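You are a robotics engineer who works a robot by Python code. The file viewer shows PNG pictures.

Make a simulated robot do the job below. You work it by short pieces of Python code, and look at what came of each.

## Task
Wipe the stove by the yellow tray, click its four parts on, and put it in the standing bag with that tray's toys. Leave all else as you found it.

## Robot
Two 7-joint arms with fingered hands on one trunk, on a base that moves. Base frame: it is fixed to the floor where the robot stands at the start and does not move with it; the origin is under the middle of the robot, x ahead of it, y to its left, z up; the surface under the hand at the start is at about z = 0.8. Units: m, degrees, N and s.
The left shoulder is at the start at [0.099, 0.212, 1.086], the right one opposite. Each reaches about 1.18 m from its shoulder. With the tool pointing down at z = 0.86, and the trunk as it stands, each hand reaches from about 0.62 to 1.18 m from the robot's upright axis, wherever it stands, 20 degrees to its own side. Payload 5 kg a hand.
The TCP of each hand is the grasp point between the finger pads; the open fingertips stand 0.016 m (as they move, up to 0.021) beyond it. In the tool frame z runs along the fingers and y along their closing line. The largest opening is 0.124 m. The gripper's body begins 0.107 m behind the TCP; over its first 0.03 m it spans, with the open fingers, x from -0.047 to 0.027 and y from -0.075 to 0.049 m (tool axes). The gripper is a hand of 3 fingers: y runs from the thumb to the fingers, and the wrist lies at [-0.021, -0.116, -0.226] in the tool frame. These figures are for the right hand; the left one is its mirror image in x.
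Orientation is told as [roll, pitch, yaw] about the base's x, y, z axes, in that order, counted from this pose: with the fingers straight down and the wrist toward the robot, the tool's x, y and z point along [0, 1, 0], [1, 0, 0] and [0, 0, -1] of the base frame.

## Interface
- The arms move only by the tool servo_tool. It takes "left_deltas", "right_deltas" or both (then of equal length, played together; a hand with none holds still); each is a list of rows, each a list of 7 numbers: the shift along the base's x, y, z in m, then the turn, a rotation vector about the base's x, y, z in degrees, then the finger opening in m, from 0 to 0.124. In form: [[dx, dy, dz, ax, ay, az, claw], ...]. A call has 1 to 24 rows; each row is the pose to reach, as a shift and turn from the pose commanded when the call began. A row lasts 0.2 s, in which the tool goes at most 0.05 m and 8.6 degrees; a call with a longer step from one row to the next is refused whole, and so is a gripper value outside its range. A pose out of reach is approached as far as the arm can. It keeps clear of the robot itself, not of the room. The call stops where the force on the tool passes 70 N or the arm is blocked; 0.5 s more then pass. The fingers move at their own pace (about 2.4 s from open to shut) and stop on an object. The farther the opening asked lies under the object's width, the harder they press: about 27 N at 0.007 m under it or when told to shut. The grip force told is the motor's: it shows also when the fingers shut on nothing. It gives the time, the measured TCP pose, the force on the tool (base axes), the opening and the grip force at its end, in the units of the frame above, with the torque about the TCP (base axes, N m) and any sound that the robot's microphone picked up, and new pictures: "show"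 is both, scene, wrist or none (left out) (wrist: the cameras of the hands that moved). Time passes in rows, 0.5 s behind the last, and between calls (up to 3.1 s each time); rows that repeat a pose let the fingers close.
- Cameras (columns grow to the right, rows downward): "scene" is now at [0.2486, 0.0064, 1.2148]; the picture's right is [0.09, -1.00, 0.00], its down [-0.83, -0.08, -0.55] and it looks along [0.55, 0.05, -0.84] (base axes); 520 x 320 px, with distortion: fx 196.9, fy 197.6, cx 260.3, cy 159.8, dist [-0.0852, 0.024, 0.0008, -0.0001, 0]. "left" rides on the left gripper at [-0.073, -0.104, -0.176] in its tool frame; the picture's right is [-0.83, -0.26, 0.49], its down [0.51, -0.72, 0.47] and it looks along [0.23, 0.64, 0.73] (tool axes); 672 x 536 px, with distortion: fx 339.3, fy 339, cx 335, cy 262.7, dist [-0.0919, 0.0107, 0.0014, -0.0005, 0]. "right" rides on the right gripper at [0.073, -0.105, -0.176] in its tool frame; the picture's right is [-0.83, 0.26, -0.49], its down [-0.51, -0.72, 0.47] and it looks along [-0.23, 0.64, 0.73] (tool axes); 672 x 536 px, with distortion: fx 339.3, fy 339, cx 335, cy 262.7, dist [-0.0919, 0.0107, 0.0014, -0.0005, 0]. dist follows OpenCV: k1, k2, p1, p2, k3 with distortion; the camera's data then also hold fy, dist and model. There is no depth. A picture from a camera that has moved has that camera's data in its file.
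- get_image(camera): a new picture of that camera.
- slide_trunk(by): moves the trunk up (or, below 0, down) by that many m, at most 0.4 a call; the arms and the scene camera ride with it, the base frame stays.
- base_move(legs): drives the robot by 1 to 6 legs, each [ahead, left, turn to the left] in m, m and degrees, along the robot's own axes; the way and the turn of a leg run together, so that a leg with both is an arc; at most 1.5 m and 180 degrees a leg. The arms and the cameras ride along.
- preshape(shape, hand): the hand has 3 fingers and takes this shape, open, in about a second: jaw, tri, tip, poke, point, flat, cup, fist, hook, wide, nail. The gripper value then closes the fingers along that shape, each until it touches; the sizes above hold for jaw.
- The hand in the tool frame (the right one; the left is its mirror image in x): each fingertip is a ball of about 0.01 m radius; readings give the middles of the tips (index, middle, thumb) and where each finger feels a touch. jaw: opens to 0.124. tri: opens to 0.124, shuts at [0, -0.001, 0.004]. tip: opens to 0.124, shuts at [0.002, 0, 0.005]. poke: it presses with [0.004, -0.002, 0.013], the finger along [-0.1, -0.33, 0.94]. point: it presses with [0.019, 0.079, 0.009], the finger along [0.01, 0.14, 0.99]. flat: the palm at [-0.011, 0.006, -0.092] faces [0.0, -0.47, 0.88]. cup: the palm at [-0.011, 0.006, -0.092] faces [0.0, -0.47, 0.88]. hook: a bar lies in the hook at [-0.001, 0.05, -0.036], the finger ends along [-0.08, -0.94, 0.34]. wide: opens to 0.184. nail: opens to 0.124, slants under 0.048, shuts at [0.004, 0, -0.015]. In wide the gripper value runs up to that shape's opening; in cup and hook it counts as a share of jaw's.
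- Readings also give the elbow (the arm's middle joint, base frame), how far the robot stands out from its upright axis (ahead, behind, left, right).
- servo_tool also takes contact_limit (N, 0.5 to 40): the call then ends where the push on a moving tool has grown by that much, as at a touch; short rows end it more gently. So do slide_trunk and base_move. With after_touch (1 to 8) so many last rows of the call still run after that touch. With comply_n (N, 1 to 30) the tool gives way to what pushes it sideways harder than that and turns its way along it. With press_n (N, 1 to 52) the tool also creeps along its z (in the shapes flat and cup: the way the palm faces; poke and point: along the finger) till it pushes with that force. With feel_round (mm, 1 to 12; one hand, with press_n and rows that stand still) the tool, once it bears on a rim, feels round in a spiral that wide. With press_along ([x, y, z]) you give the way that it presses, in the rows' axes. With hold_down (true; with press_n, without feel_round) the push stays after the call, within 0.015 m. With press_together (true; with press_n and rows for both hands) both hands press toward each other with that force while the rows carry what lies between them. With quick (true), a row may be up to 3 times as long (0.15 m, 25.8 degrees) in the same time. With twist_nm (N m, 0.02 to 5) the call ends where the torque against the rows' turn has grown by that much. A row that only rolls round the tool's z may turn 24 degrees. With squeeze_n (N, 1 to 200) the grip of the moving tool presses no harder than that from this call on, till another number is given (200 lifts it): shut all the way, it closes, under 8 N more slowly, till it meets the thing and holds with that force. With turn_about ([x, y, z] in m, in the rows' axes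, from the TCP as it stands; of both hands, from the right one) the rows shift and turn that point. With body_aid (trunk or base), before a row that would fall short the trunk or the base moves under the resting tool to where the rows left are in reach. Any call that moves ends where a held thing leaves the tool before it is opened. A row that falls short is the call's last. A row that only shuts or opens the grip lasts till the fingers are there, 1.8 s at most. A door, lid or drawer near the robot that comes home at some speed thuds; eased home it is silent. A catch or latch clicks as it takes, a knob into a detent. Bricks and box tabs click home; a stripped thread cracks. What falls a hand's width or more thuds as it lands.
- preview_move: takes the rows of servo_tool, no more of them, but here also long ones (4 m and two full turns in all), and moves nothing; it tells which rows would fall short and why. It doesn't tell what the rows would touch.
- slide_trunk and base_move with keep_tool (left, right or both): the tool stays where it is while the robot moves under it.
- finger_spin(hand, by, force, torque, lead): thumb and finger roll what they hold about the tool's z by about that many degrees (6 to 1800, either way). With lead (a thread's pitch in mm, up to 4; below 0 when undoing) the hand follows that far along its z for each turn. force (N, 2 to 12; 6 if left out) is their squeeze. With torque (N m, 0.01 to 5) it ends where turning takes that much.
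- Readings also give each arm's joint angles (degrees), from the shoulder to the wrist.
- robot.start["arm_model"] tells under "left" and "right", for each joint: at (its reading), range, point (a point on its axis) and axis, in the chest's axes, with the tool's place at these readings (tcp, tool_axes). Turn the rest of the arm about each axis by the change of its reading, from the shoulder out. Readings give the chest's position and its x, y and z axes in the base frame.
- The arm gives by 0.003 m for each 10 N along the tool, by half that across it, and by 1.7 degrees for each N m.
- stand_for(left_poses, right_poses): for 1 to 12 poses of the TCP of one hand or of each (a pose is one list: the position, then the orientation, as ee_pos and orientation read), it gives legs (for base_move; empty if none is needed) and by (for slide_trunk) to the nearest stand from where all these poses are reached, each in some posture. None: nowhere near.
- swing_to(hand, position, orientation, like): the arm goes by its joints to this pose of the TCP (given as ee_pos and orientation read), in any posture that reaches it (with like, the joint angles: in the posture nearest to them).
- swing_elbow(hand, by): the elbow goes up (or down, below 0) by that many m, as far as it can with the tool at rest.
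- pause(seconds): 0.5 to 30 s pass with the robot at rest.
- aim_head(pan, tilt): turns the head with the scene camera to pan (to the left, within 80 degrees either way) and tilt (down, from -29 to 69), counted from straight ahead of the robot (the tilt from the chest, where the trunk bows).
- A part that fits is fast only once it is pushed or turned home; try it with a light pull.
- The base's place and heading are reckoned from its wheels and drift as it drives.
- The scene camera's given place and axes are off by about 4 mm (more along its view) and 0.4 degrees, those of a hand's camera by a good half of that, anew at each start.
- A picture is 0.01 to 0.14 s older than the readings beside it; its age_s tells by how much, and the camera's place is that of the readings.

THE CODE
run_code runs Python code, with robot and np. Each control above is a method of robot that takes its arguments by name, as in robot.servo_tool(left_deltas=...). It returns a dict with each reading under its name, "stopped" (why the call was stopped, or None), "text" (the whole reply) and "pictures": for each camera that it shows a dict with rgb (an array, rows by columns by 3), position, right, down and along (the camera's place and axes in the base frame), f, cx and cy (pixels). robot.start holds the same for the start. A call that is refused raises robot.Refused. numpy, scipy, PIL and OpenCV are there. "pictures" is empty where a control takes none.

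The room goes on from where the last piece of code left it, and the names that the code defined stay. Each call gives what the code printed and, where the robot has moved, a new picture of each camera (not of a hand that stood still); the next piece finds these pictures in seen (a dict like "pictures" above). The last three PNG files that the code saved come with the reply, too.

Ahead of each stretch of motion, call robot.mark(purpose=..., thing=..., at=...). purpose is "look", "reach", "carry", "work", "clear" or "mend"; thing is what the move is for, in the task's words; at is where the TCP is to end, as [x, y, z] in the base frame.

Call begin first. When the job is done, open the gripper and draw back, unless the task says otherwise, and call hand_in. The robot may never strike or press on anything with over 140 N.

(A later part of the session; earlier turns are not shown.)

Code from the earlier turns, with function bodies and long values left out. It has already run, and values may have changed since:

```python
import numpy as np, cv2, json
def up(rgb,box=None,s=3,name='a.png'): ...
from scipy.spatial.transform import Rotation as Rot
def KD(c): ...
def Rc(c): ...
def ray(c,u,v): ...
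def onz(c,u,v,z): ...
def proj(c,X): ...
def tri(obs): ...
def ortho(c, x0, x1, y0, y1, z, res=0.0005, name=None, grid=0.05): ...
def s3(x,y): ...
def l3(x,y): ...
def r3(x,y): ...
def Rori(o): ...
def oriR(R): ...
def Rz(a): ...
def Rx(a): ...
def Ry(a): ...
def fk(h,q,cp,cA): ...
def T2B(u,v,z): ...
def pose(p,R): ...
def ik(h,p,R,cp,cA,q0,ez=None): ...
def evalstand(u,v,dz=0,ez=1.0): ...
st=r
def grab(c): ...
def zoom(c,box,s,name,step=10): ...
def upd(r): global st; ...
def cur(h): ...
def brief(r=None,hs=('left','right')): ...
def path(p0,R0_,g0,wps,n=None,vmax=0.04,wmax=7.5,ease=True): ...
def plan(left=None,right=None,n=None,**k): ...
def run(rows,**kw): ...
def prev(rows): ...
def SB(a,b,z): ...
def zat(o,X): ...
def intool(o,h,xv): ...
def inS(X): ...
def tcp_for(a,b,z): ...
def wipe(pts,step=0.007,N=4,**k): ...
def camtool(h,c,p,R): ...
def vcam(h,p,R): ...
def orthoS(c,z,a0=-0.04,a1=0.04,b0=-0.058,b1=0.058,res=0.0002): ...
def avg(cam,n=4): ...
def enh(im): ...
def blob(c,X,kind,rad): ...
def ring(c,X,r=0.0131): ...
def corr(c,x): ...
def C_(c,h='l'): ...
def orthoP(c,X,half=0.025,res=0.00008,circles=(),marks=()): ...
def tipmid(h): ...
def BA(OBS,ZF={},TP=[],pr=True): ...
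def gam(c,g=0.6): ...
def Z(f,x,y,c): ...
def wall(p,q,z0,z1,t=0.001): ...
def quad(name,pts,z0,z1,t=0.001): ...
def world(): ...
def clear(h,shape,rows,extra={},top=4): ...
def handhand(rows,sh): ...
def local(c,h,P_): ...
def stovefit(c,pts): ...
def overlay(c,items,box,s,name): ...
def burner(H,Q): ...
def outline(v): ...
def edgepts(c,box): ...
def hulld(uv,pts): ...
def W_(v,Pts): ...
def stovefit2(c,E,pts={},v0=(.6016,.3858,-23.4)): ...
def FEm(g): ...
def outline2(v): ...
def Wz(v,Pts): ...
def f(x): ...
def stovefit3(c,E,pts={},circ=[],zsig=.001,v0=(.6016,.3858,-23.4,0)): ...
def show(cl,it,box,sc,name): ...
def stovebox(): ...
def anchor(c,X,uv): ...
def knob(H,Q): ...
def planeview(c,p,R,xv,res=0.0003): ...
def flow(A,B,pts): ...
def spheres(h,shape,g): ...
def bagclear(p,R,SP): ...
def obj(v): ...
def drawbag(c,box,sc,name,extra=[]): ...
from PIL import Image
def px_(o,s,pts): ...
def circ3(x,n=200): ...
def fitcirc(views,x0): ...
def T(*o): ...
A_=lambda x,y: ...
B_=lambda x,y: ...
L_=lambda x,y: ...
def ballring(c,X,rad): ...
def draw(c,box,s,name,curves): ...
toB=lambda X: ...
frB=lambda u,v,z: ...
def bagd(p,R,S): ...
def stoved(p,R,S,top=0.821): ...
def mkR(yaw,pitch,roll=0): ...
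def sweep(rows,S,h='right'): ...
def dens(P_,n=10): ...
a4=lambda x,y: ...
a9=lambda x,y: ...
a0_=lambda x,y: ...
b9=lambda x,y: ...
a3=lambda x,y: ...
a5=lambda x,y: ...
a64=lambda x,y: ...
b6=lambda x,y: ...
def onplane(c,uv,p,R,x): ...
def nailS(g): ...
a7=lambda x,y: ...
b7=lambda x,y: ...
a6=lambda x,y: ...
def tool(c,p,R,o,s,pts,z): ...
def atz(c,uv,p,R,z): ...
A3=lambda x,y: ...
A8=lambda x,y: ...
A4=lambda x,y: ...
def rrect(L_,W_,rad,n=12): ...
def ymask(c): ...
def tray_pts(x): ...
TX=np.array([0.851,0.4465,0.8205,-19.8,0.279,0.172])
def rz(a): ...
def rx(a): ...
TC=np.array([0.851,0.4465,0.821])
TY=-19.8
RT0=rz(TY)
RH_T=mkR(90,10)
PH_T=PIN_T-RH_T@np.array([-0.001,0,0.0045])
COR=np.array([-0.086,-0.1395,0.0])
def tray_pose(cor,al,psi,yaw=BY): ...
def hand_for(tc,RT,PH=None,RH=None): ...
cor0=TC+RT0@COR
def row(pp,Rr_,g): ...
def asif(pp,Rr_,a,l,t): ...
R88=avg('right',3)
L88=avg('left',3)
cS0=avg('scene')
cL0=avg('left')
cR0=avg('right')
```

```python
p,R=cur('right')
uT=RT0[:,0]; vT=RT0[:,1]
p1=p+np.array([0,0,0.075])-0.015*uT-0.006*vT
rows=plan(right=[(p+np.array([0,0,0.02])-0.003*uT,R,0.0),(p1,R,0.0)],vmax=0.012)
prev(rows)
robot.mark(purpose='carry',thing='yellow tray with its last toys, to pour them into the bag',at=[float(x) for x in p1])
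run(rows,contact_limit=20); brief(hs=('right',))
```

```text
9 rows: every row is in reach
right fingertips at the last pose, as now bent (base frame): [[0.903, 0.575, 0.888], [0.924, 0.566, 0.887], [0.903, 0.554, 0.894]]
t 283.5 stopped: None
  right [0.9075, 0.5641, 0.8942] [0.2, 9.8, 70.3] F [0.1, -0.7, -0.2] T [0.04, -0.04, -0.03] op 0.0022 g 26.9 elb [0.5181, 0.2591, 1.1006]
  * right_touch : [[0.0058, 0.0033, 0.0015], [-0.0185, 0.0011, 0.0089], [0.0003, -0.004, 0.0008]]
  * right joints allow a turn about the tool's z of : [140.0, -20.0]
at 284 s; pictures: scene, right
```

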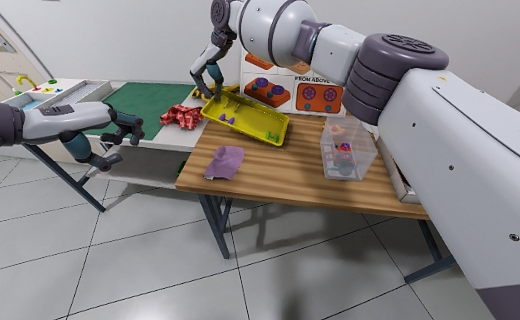

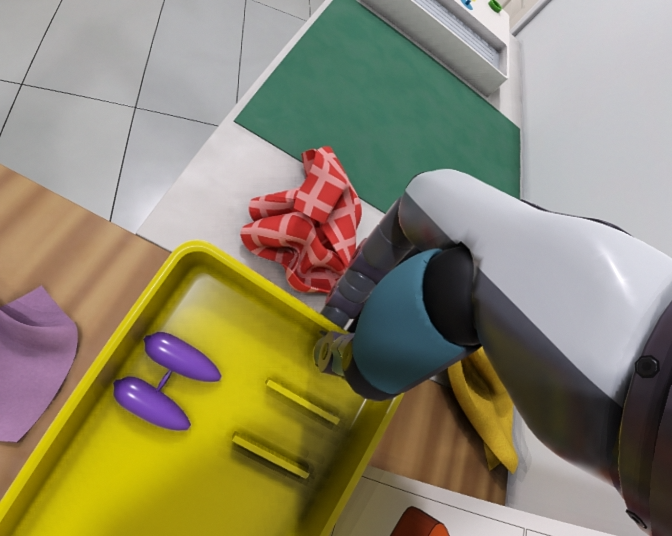

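```python
cS1=avg('scene'); cL1=avg('left'); cR1=avg('right')
RIM=dens(rrect(0.279,0.172,0.016),6)
from scipy.optimize import least_squares
from scipy.ndimage import distance_transform_edt, map_coordinates
def trayfit_draw(cs,tc,RT,boxes,names,off={}):
    for k,(c,b,s) in cs.items(): pass
zoom(cS1,(180,60,400,200),5,'s.png')
zoom(cL1,(260,0,620,300),3,'l.png')
Image.fromarray(cv2.resize(cR1['rgb'],None,fx=1.5,fy=1.5,interpolation=cv2.INTER_CUBIC)).save('r.png')
```

```text
at 284 s; pictures: s.png, l.png, r.png
```

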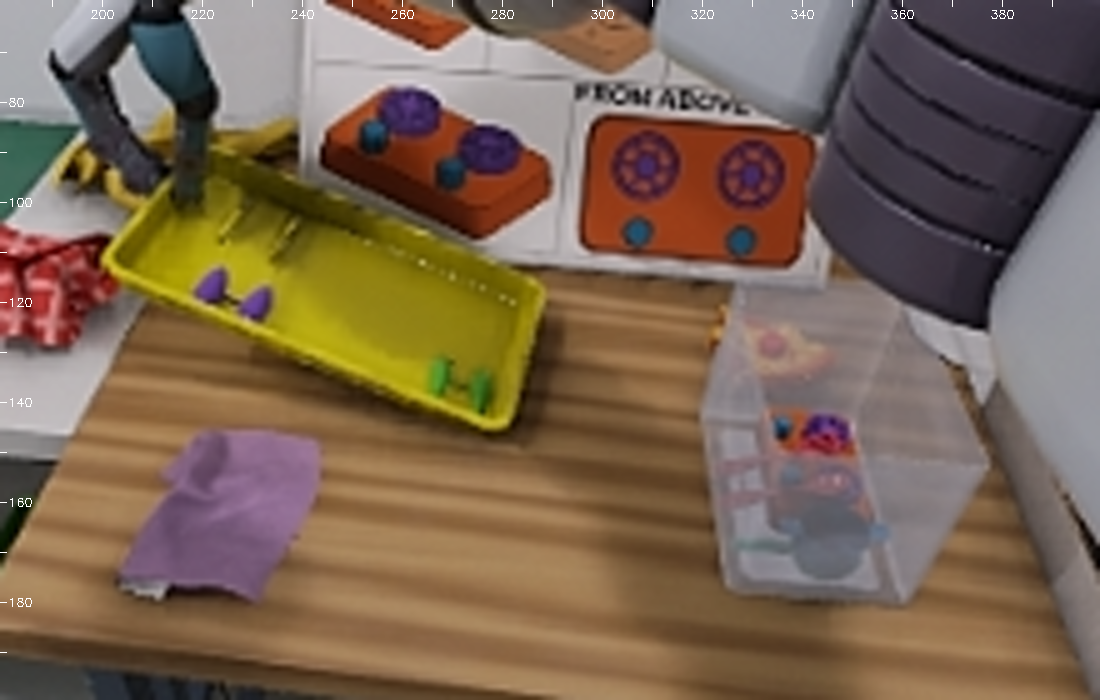

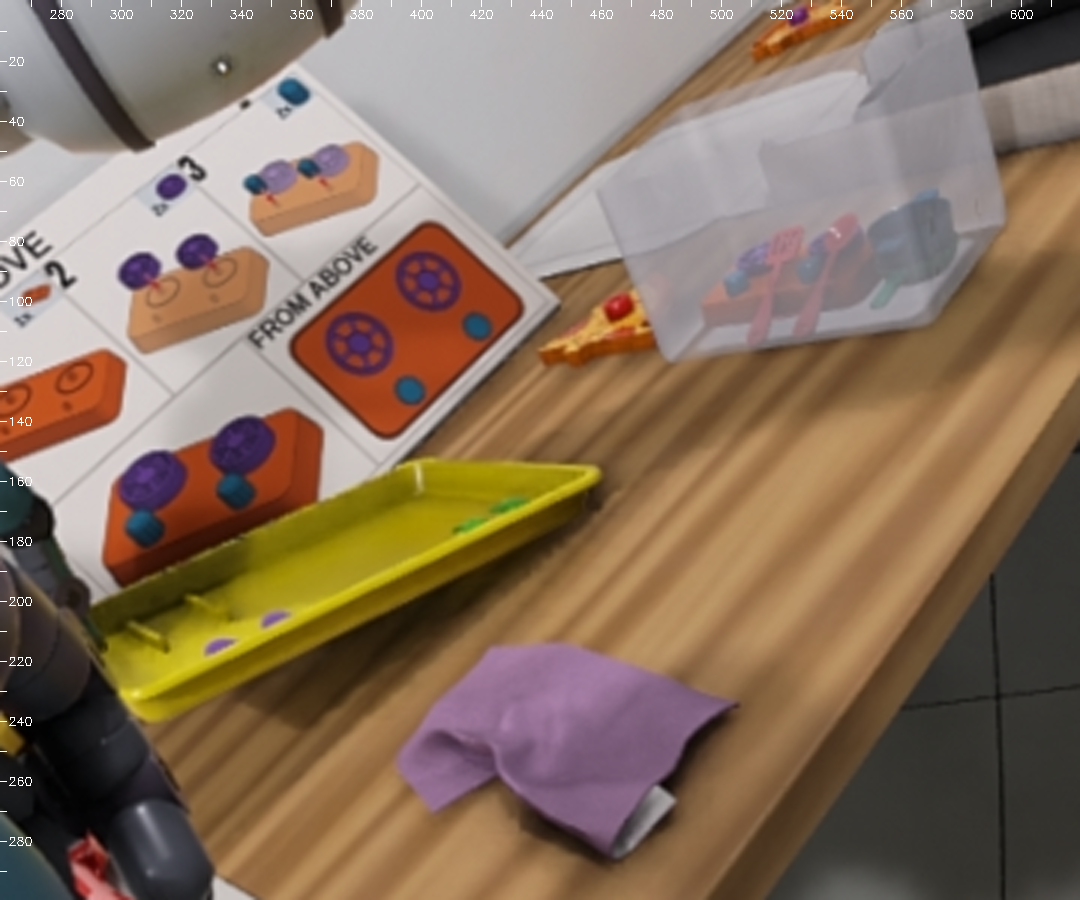

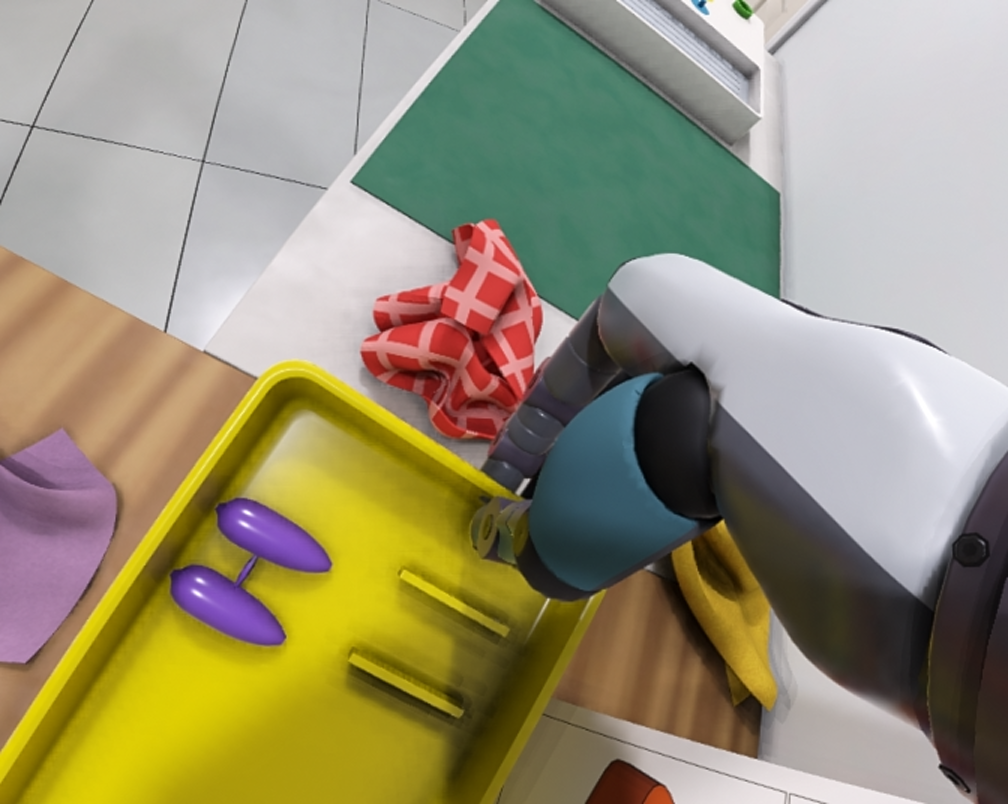

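```python
def corrS(c):
    d=dict(c); d['position']=np.array(c['position'],float)-np.array([0.012,0.004,0]); return d
def segd(Q,pts):
    A=Q[:-1];B=Q[1:];AB=B-A;L2=(AB**2).sum(1)+1e-9
    out=[]
    for x in pts:
        t=np.clip(((x-A)*AB).sum(1)/L2,0,1); D=x-(A+t[:,None]*AB); n=np.linalg.norm(D,axis=1); i=n.argmin()
        out.append(n[i]*np.sign(AB[i,0]*D[i,1]-AB[i,1]*D[i,0]))
    return np.array(out)
def fit_tray(obs,tc0,RT0_):
    def f(x):
        R_=Rot.from_rotvec(x[3:]).as_matrix()@RT0_; X=RIM@R_.T+tc0+x[:3]
        return np.concatenate([segd(proj(c,X),np.array(pts))*w for c,pts,w in obs])
    s=least_squares(f,np.zeros(6),x_scale=[.01]*3+[.05]*3,loss='soft_l1')
    return tc0+s.x[:3],Rot.from_rotvec(s.x[3:]).as_matrix()@RT0_,s.fun
def sil(tc,RT):
    B=dens(rrect(0.279-0.026,0.172-0.026,0.010),2)+[0,0,-0.021]
    return np.vstack([RIM,RIM+[0,0,-0.003],B])@RT.T+tc
oS=px_((180,60),5,[(104,258),(150,200),(250,168),(400,228),(520,274),(545,297),(532,365),(500,430),(400,392),(200,309)])
oL=px_((260,0),3,[(120,596),(250,536),(380,471),(430,458),(520,461),(598,472)])
oR=px_((0,0),1.5,[(290,361),(400,423),(460,461),(240,402),(150,515),(50,648),(575,650),(520,750)])
tc_g,RT_g=tray_pose(cor0+[-0.015,0.005,0.002],16,0,TY)
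tc1,RT1,res=fit_tray([(corrS(cS1),oS,0.7),(cL1,oL,1),(cR1,oR,0.5)],tc_g,RT_g)
print(np.round(res,1))
def rep(tc,RT):
    print('centre',tc.round(4),'euler(z,x,y intrinsic ZXY)',Rot.from_matrix(RT).as_euler('ZXY',degrees=True).round(1),'corner',(tc+RT@COR).round(4),'lowest',sil(tc,RT)[:,2].min().round(4))
    p,R=cur('right'); PH=RT.T@(p-tc); RH=RT.T@R
    print('hand in tray',PH.round(4),'droop rotvec (tray frame)',Rot.from_matrix(RH_T@RH.T).as_rotvec(degrees=True).round(1))
    return PH,RH
PH1,RH1=rep(tc1,RT1)
X=RIM@RT1.T+tc1
draw(corrS(cS1),(180,60,400,200),5,'s.png',[(X,'red')])
draw(cL1,(260,0,620,300),3,'l.png',[(X,'red')])
draw(cR1,(0,180,460,536),2,'r.png',[(X,'red')])
```

```text
[-0.3  0.5 -0.1 -0.   0.4  0.2  1.3  0.5 -0.3 -0.5  0.6  0.2  1.5 -0.7 -1.2 -0.4 -0.7 -0.1  0.8 -0.9 -0.   0.7 -0.5 -0.6]
centre [0.8299 0.4548 0.8558] euler(z,x,y intrinsic ZXY) [-24.9  15.6   0.7] corner [0.6952 0.3689 0.8192] lowest 0.8008
hand in tray [0.0244 0.1373 0.0017] droop rotvec (tray frame) [15.5 -0.2 -5. ]
at 284 s; pictures: s.png, l.png, r.png
```

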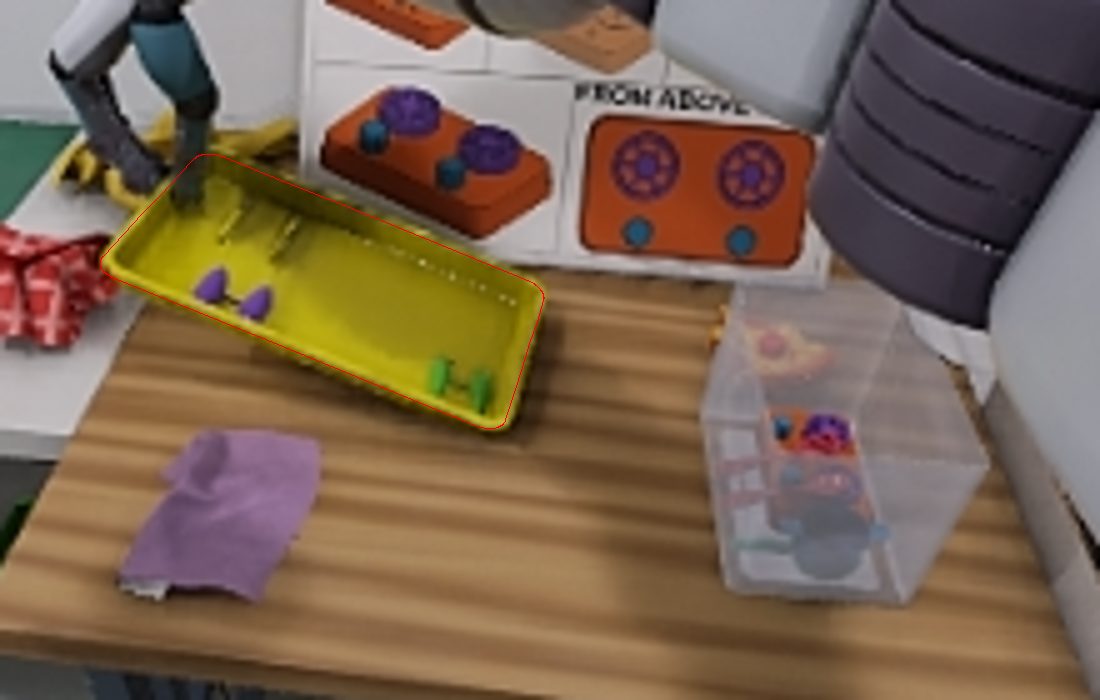

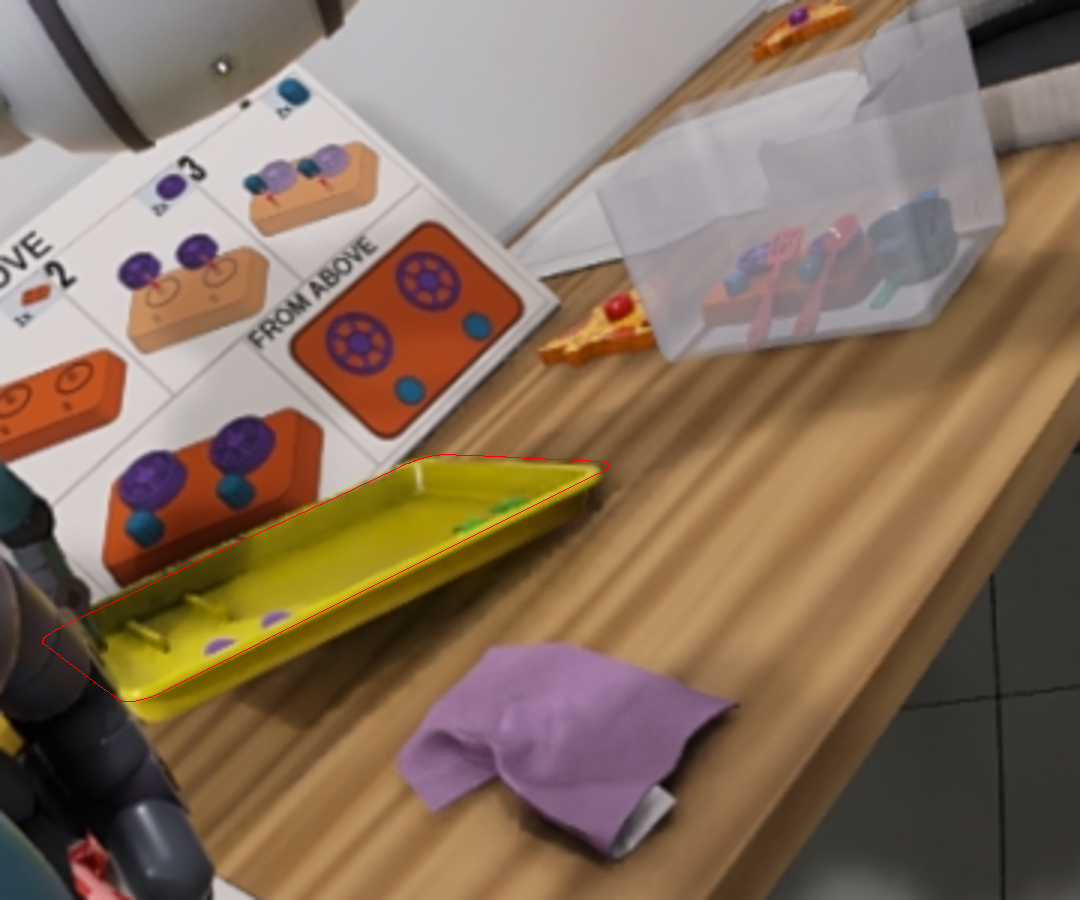

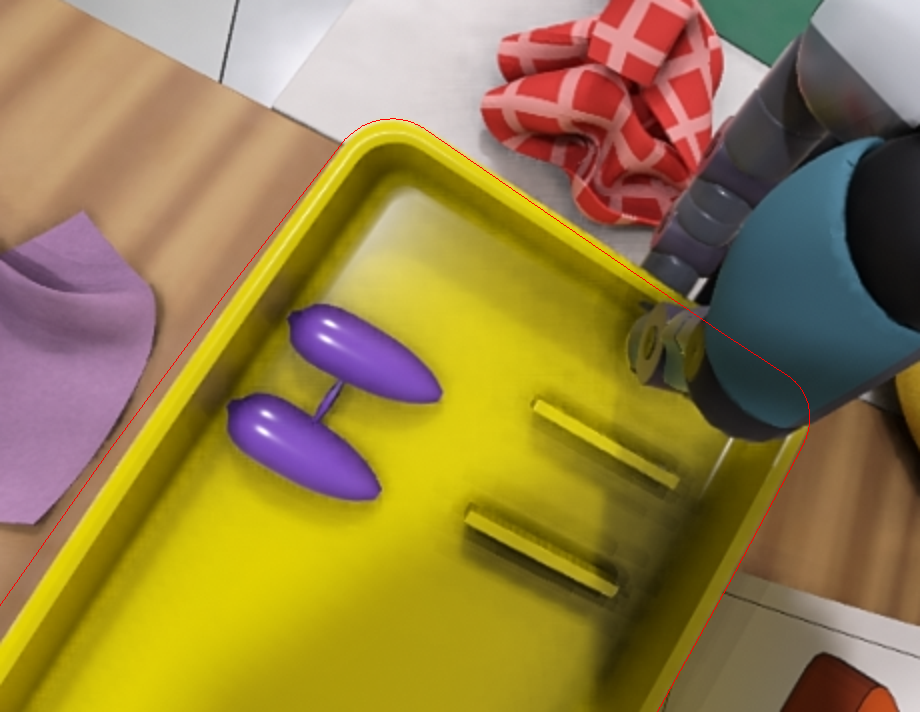

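```python
from scipy.spatial import ConvexHull
def yel(c):
    hsv=cv2.cvtColor(c['rgb'],cv2.COLOR_RGB2HSV).astype(float)
    return (hsv[...,0]>=24)&(hsv[...,0]<=34)&(hsv[...,1]>150)&(hsv[...,2]>45)
def hullpx(c,tc,RT):
    X=sil(tc,RT); Y=(X-np.array(c['position']))@Rc(c)
    ok=Y[:,2]>0.03; X=X[ok]; n=Y[ok,:2]/Y[ok,2:]
    h=ConvexHull(n).vertices; P=n[np.r_[h,h[0]]]
    P=np.vstack([np.linspace(P[i],P[i+1],max(2,int(np.linalg.norm(P[i+1]-P[i])/0.04)+2))[:-1] for i in range(len(P)-1)]+[P[-1:]])
    P=P[np.hypot(*P.T)<1.7]
    K,D=KD(c); return cv2.projectPoints(np.c_[P,np.ones(len(P))].reshape(-1,1,3),np.zeros(3),np.zeros(3),K,D)[0].reshape(-1,2)
def contour_pts(c,step):
    m=cv2.morphologyEx(yel(c).astype(np.uint8),cv2.MORPH_CLOSE,np.ones((3,3),np.uint8))
    cs,_=cv2.findContours(m,cv2.RETR_EXTERNAL,cv2.CHAIN_APPROX_NONE); C=max(cs,key=cv2.contourArea)[:,0].astype(float)
    H,W=m.shape; C=C[(C[:,0]>1)&(C[:,0]<W-2)&(C[:,1]>1)&(C[:,1]<H-2)]
    return C[::step]
def fit_sil(cams,tc0,RT0_,gates=(12,5,2.5),prior=None):
    tc,RT=tc0,RT0_
    CP=[contour_pts(c,s) for c,s,w in cams]
    for g in gates:
        use=[P[np.abs(segd(hullpx(c,tc,RT),P))<g*(1.5 if w<0.6 else 1)] for P,(c,s,w) in zip(CP,cams)]
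        def f(x):
            R_=Rot.from_rotvec(x[3:]).as_matrix()@RT; t_=tc+x[:3]
            return np.concatenate([(segd(hullpx(c,t_,R_),P)-0.3)*w for P,(c,s,w) in zip(use,cams)])
        s=least_squares(f,np.zeros(6),x_scale=[.01]*3+[.05]*3,loss='soft_l1',diff_step=None,max_nfev=30)
        tc=tc+s.x[:3]; RT=Rot.from_rotvec(s.x[3:]).as_matrix()@RT
    print('used',[len(u) for u in use],'of',[len(P) for P in CP],'rms',np.sqrt((s.fun**2).mean()).round(2))
    return tc,RT
print('before the lift'); 
tc0,RT00=fit_sil([(corrS(cS0),3,0.7),(cL0,5,1),(cR0,16,0.5)],TC+np.array([0.001,0.004,0]),RT0)
print(tc0.round(4),Rot.from_matrix(RT00).as_euler('ZXY',degrees=True).round(1),'hand in tray',(RT00.T@(np.array([0.9228,0.5662,0.8186])-tc0)).round(4))
tc1,RT1=fit_sil([(corrS(cS1),3,0.7),(cL1,5,1),(cR1,16,0.5)],tc1,RT1)
PH1,RH1=rep(tc1,RT1)
X=RIM@RT1.T+tc1
draw(cL1,(260,0,620,300),3,'l.png',[(X,'red')])
draw(cR1,(0,180,460,536),2,'r.png',[(X,'red')])
```

```text
before the lift
used [64, 50, 29] of [68, 66, 47] rms 0.75
[0.8555 0.4455 0.8237] [-19.8   0.4   4.3] hand in tray [ 0.0227  0.1363 -0.0044]
used [64, 53, 36] of [71, 82, 46] rms 0.95
centre [0.8357 0.4534 0.8587] euler(z,x,y intrinsic ZXY) [-22.7  14.8   3. ] corner [0.7039 0.3611 0.8274] lowest 0.8028
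hand in tray [0.0233 0.1347 0.0024] droop rotvec (tray frame) [14.7  2.4 -2.6]
at 284 s; pictures: l.png, r.png
```

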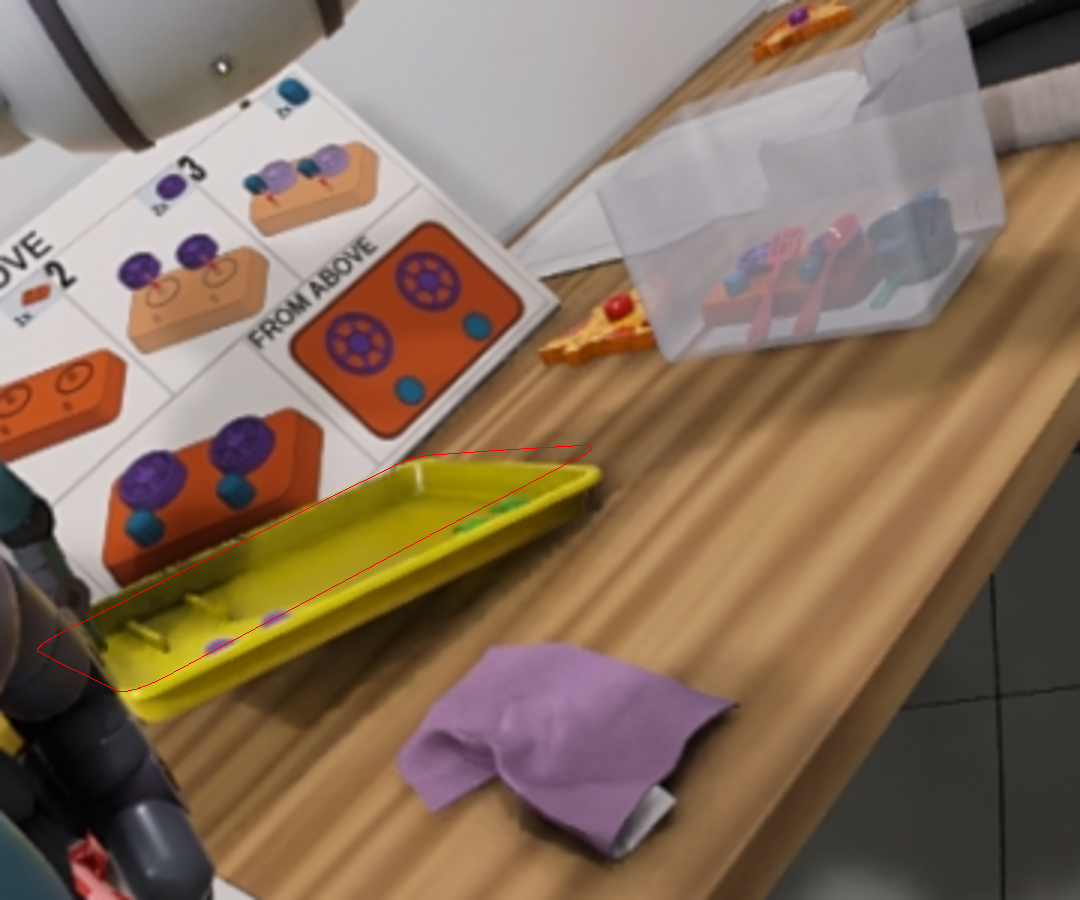

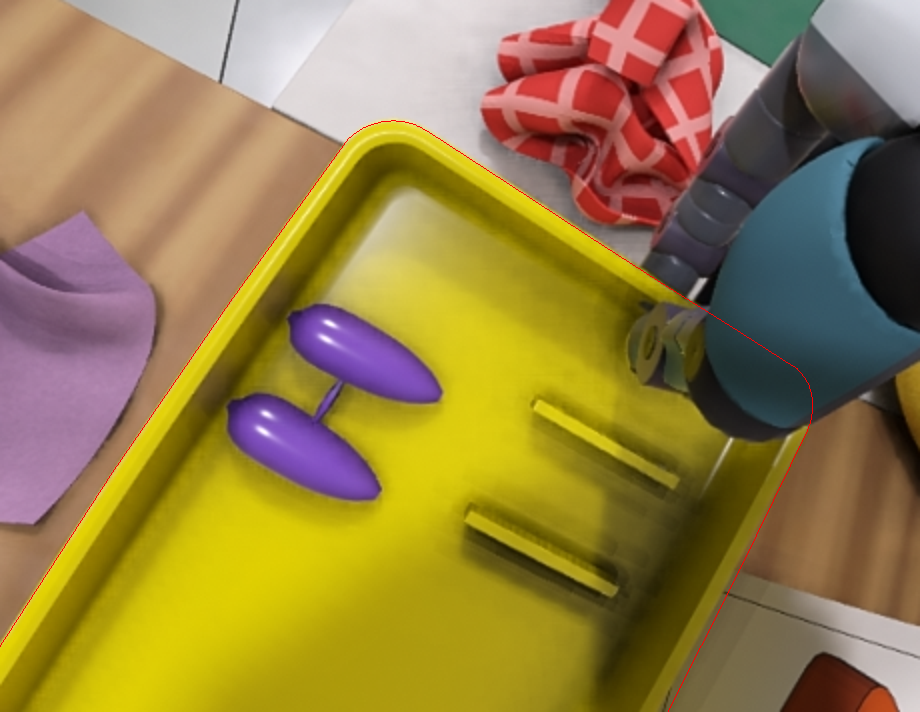

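```python
hs=cv2.cvtColor(cL1['rgb'],cv2.COLOR_RGB2HSV)
for (x,y) in [(350,217),(380,205),(420,182),(440,170),(360,222),(400,215),(470,180),(330,195),(370,170)]: print((x,y),cL1['rgb'][y,x],hs[y,x])
def show_mask(c,box,s,name,curves=()):
    d=dict(c); im=c['rgb'].copy(); P=contour_pts(c,1).astype(int); im[P[:,1],P[:,0]]=[0,0,255]; d['rgb']=im; draw(d,box,s,name,curves)
show_mask(cL0,(280,120,480,300),5,'l.png',[(RIM@RT0.T+TC+[0.001,0.004,0],'red'),((dens(rrect(0.279-0.026,0.172-0.026,0.010),2)+[0,0,-0.021])@RT0.T+TC+[0.001,0.004,0],'cyan')])
show_mask(corrS(cS0),(190,90,310,160),9,'s.png',[(RIM@RT0.T+TC+[0.001,0.004,0],'red')])
show_mask(cR0,(0,180,460,536),2,'r.png',[(RIM@RT0.T+TC+[0.001,0.004,0],'red')])
```

```text
(350, 217) [112  87   0] [ 23 255 112]
(380, 205) [134 106  15] [ 23 226 134]
(420, 182) [99 70  2] [ 21 250  99]
(440, 170) [95 71  0] [ 22 255  95]
(360, 222) [64 47 25] [ 17 155  64]
(400, 215) [72 50 25] [ 16 166  72]
(470, 180) [182 142  97] [ 16 119 182]
(330, 195) [47 38  0] [ 24 255  47]
(370, 170) [130 115   7] [ 26 241 130]
at 284 s; pictures: l.png, s.png, r.png
```

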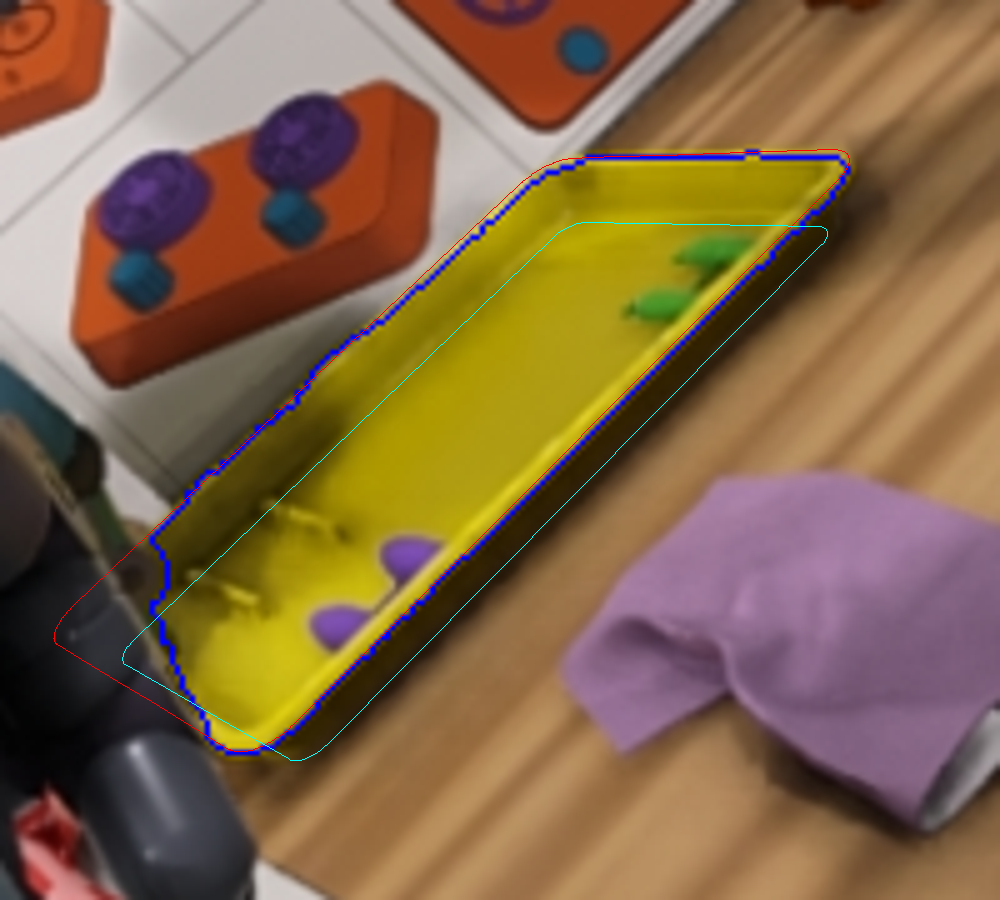

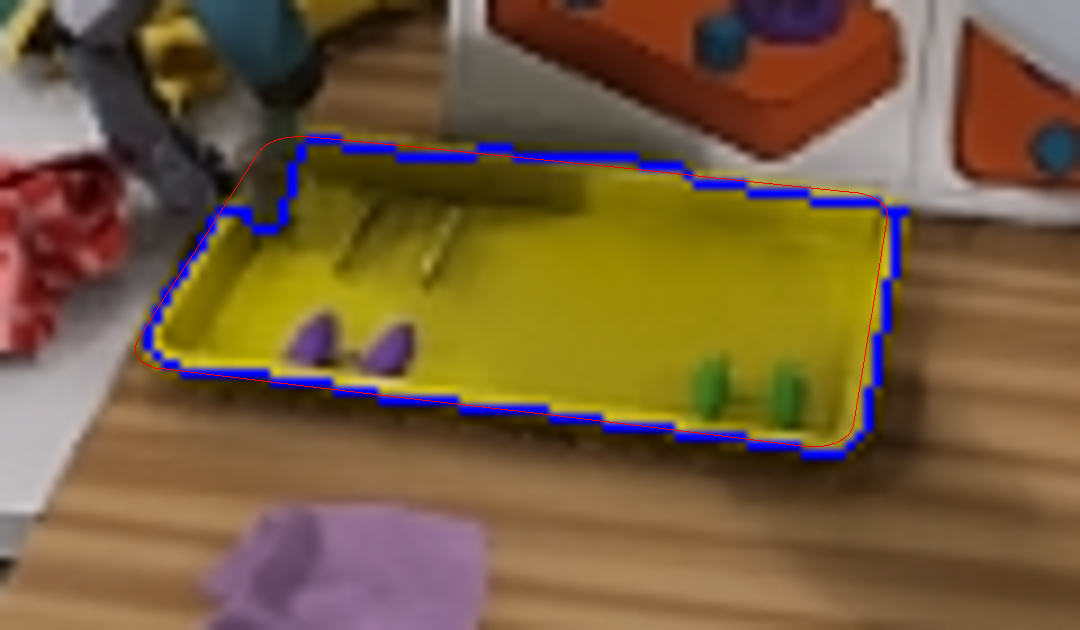

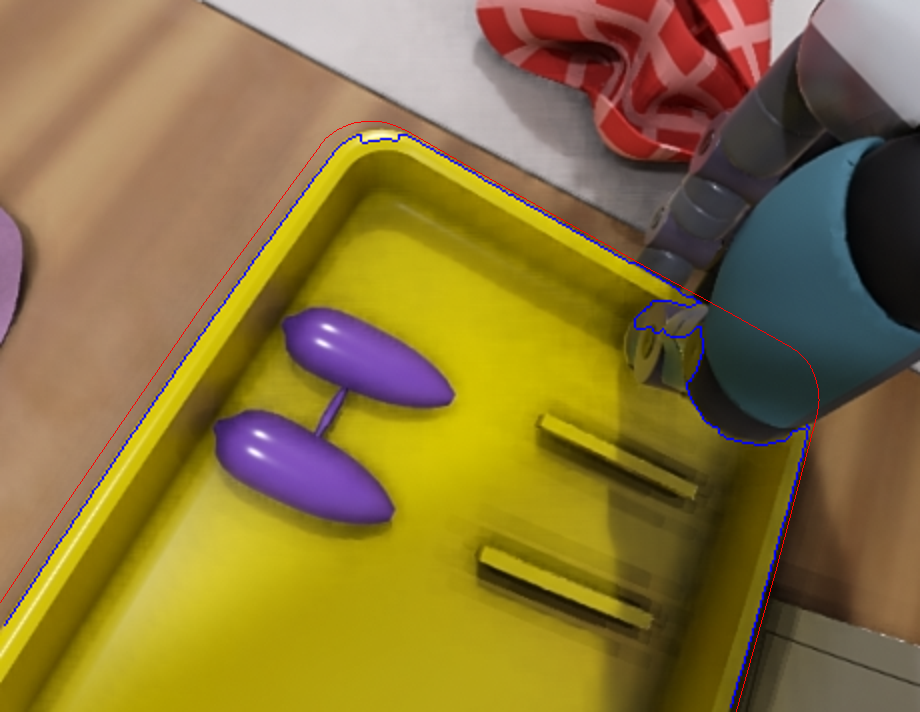

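```python
def hullpx(c,tc,RT):
    X=np.vstack([RIM,RIM+[0,0,-0.003]])@RT.T+tc; Y=(X-np.array(c['position']))@Rc(c)
    ok=Y[:,2]>0.03; n=Y[ok,:2]/Y[ok,2:]
    h=ConvexHull(n).vertices; P=n[np.r_[h,h[0]]]
    P=np.vstack([np.linspace(P[i],P[i+1],max(2,int(np.linalg.norm(P[i+1]-P[i])/0.04)+2))[:-1] for i in range(len(P)-1)]+[P[-1:]])
    P=P[np.hypot(*P.T)<1.7]
    K,D=KD(c); return cv2.projectPoints(np.c_[P,np.ones(len(P))].reshape(-1,1,3),np.zeros(3),np.zeros(3),K,D)[0].reshape(-1,2)
SO=np.array([0.012,0.004,0.0])
def corrS(c):
    d=dict(c); d['position']=np.array(c['position'],float)-SO; return d
CP=[contour_pts(cS0,2),contour_pts(cL0,4),contour_pts(cR0,12)]
x=np.array([0.852,0.4505,0.821,-19.8,0.279,0.172,0.012,0.004])
def mod(x):
    global RIM,SO
    RIM=dens(rrect(x[4],x[5],0.016),3); SO=np.r_[x[6:8],0]; return x[:3],rz(x[3])
for g in (8,3):
    tc,RT=mod(x); use=[P[np.abs(segd(hullpx(c,tc,RT),P))<g] for P,c in zip(CP,(corrS(cS0),cL0,cR0))]
    def f(y):
        tc,RT=mod(y); return np.concatenate([(segd(hullpx(c,tc,RT),P)-0.3)*w for P,c,w in zip(use,(corrS(cS0),cL0,cR0),(1,1,.6))])
    s=least_squares(f,x,x_scale=[.01]*3+[2]+[.01]*4,loss='soft_l1'); x=s.x
    print(x.round(4),np.sqrt((s.fun**2).mean()).round(2),[len(u) for u in use])
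tcH,RTH=mod(x); print('hand in tray',(RTH.T@(np.array([0.9228,0.5662,0.8186])-tcH)).round(4))
COR=np.array([-x[5]/2,-x[4]/2,0]); TLW=x[4:6].copy()
tc1,RT1=fit_sil([(corrS(cS1),3,0.9),(cL1,5,1),(cR1,16,0.55)],tc1,RT1)
PH1,RH1=rep(tc1,RT1)
X=RIM@RT1.T+tc1
show_mask(cL1,(260,100,480,260),5,'l.png',[(X,'red')])
show_mask(cR1,(0,180,460,536),2,'r.png',[(X,'red')])
show_mask(corrS(cS1),(190,80,310,160),9,'s.png',[(X,'red')])
```

```text
[  0.8522   0.4498   0.8204 -20.3772   0.2779   0.1675   0.0107  -0.0012] 1.15 [101, 78, 44]
[  0.8522   0.4496   0.8203 -20.373    0.2786   0.1676   0.0111  -0.0003] 0.72 [98, 75, 48]
hand in tray [ 0.0256  0.1339 -0.0017]
used [67, 61, 37] of [71, 82, 46] rms 0.78
centre [0.8326 0.4558 0.8559] euler(z,x,y intrinsic ZXY) [-23.2  16.4  -0.9] corner [0.7031 0.3664 0.8152] lowest 0.799
hand in tray [ 0.0262  0.1346 -0.0002] droop rotvec (tray frame) [16.2 -1.6 -3.5]
at 284 s; pictures: l.png, r.png, s.png
```

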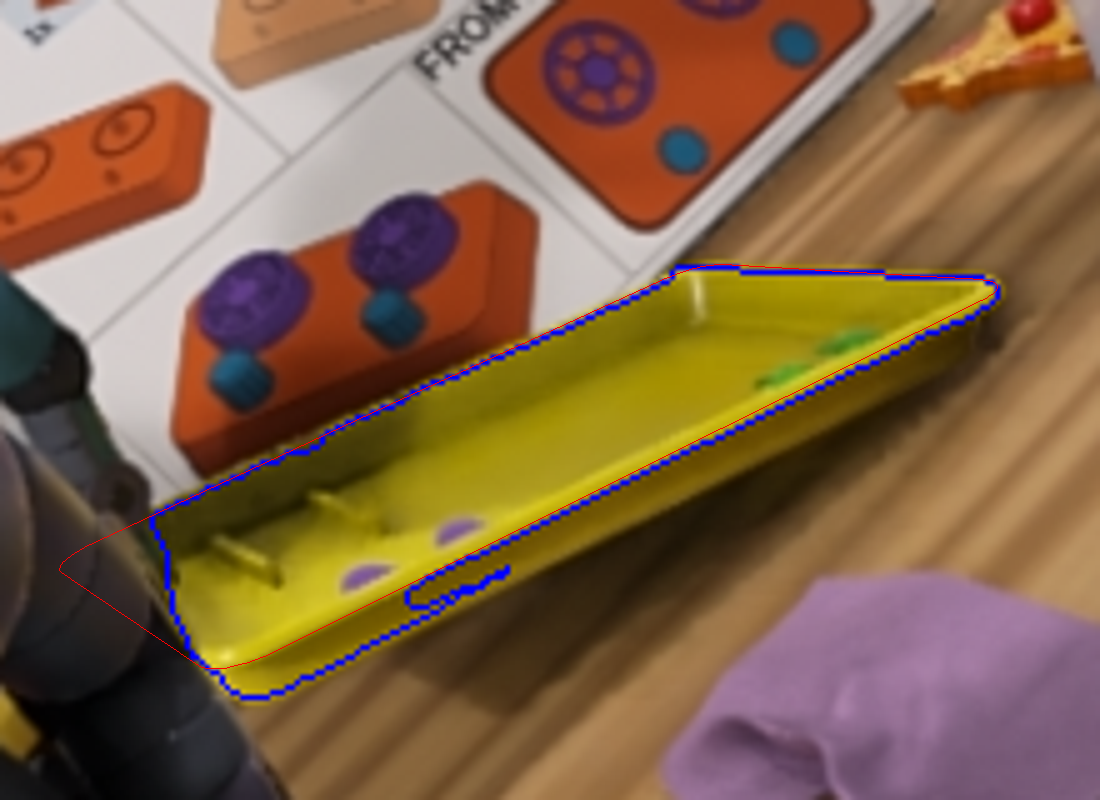

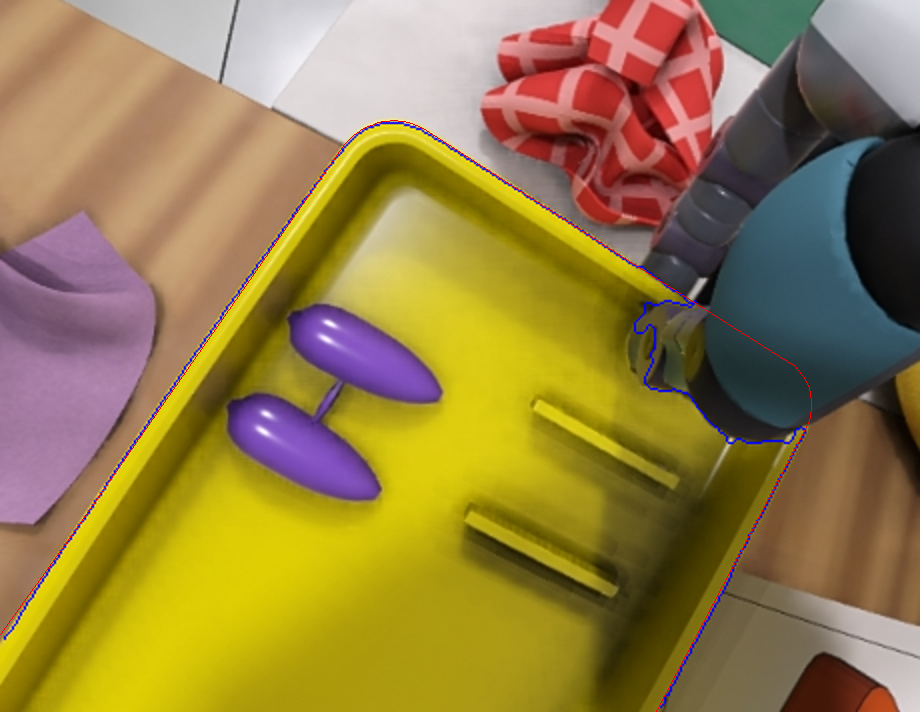

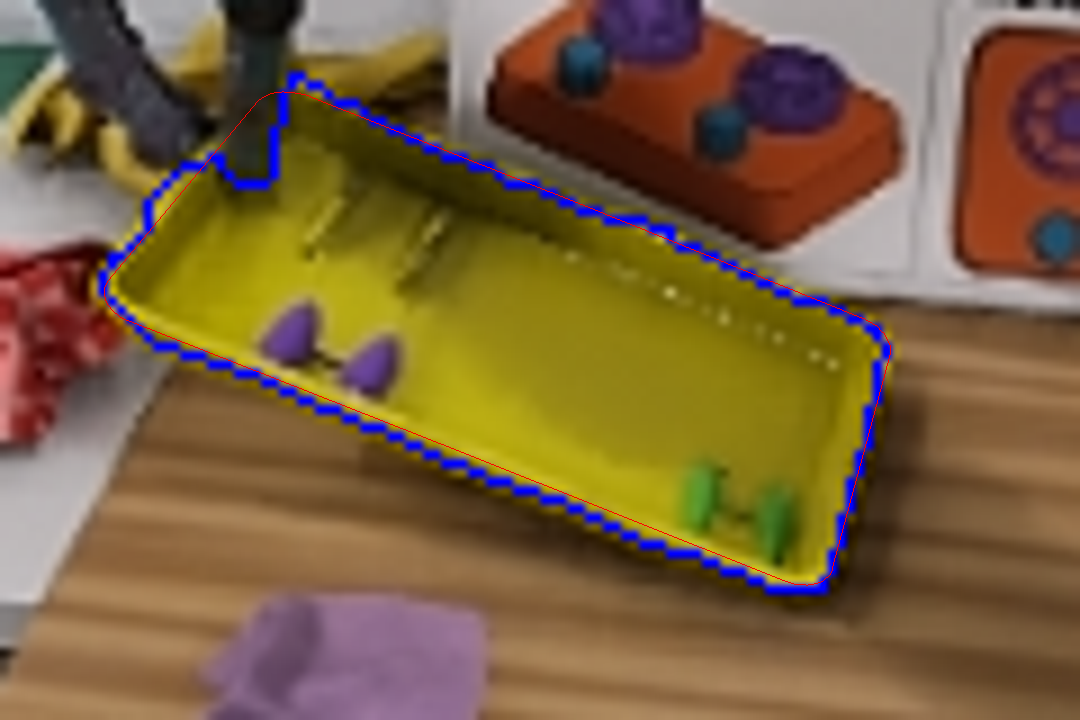

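```python
p,R=cur('right')
p1=p+np.array([0,0,0.045])-0.02*uT-0.012*vT
rows=plan(right=[(p1,R,0.0)],vmax=0.014)
prev(rows)
robot.mark(purpose='carry',thing='yellow tray with its last toys, to pour them into the bag',at=[float(x) for x in p1])
run(rows); brief(hs=('right',))
def meas(PH,RH,tag=''):
    global cSm,cLm,cRm
    cSm=avg('scene',3); cLm=avg('left',3); cRm=avg('right',3)
    p,R=cur('right'); RT=R@RH.T; tc=p-RT@PH
    tc,RT=fit_sil([(corrS(cSm),3,0.9),(cLm,5,1),(cRm,16,0.55)],tc,RT,gates=(20,8,3))
    return (tc,RT)+rep(tc,RT)
tc2,RT2,PH2,RH2=meas(PH1,RH1)
X=RIM@RT2.T+tc2
draw(cLm,(260,0,620,300),3,'l.png',[(X,'red')])
draw(corrS(cSm),(180,60,400,200),5,'s.png',[(X,'red')])
```

```text
6 rows: every row is in reach
right fingertips at the last pose, as now bent (base frame): [[0.882, 0.568, 0.933], [0.902, 0.559, 0.934], [0.881, 0.549, 0.939]]
t 285.1 stopped: None
  right [0.8845, 0.5593, 0.9382] [0.2, 9.8, 70.2] F [-0.1, -0.2, -1.5] T [0.12, -0.09, 0.02] op 0.0023 g 26.8 elb [0.5088, 0.2364, 1.1239]
  * right_touch : [[0.0054, 0.0016, 0.0027], [-0.0171, 0.0007, 0.0106], [-0.0007, -0.0039, 0.001]]
  * right joints allow a turn about the tool's z of : [150.0, -30.0]
used [70, 82, 38] of [74, 115, 55] rms 1.21
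centre [0.809  0.4545 0.8938] euler(z,x,y intrinsic ZXY) [-24.2  17.9  -3.2] corner [0.6789 0.3694 0.8465] lowest 0.8315
hand in tray [0.026  0.134  0.0018] droop rotvec (tray frame) [17.6 -4.1 -4.8]
at 285 s; pictures: scene, right, l.png, s.png
```

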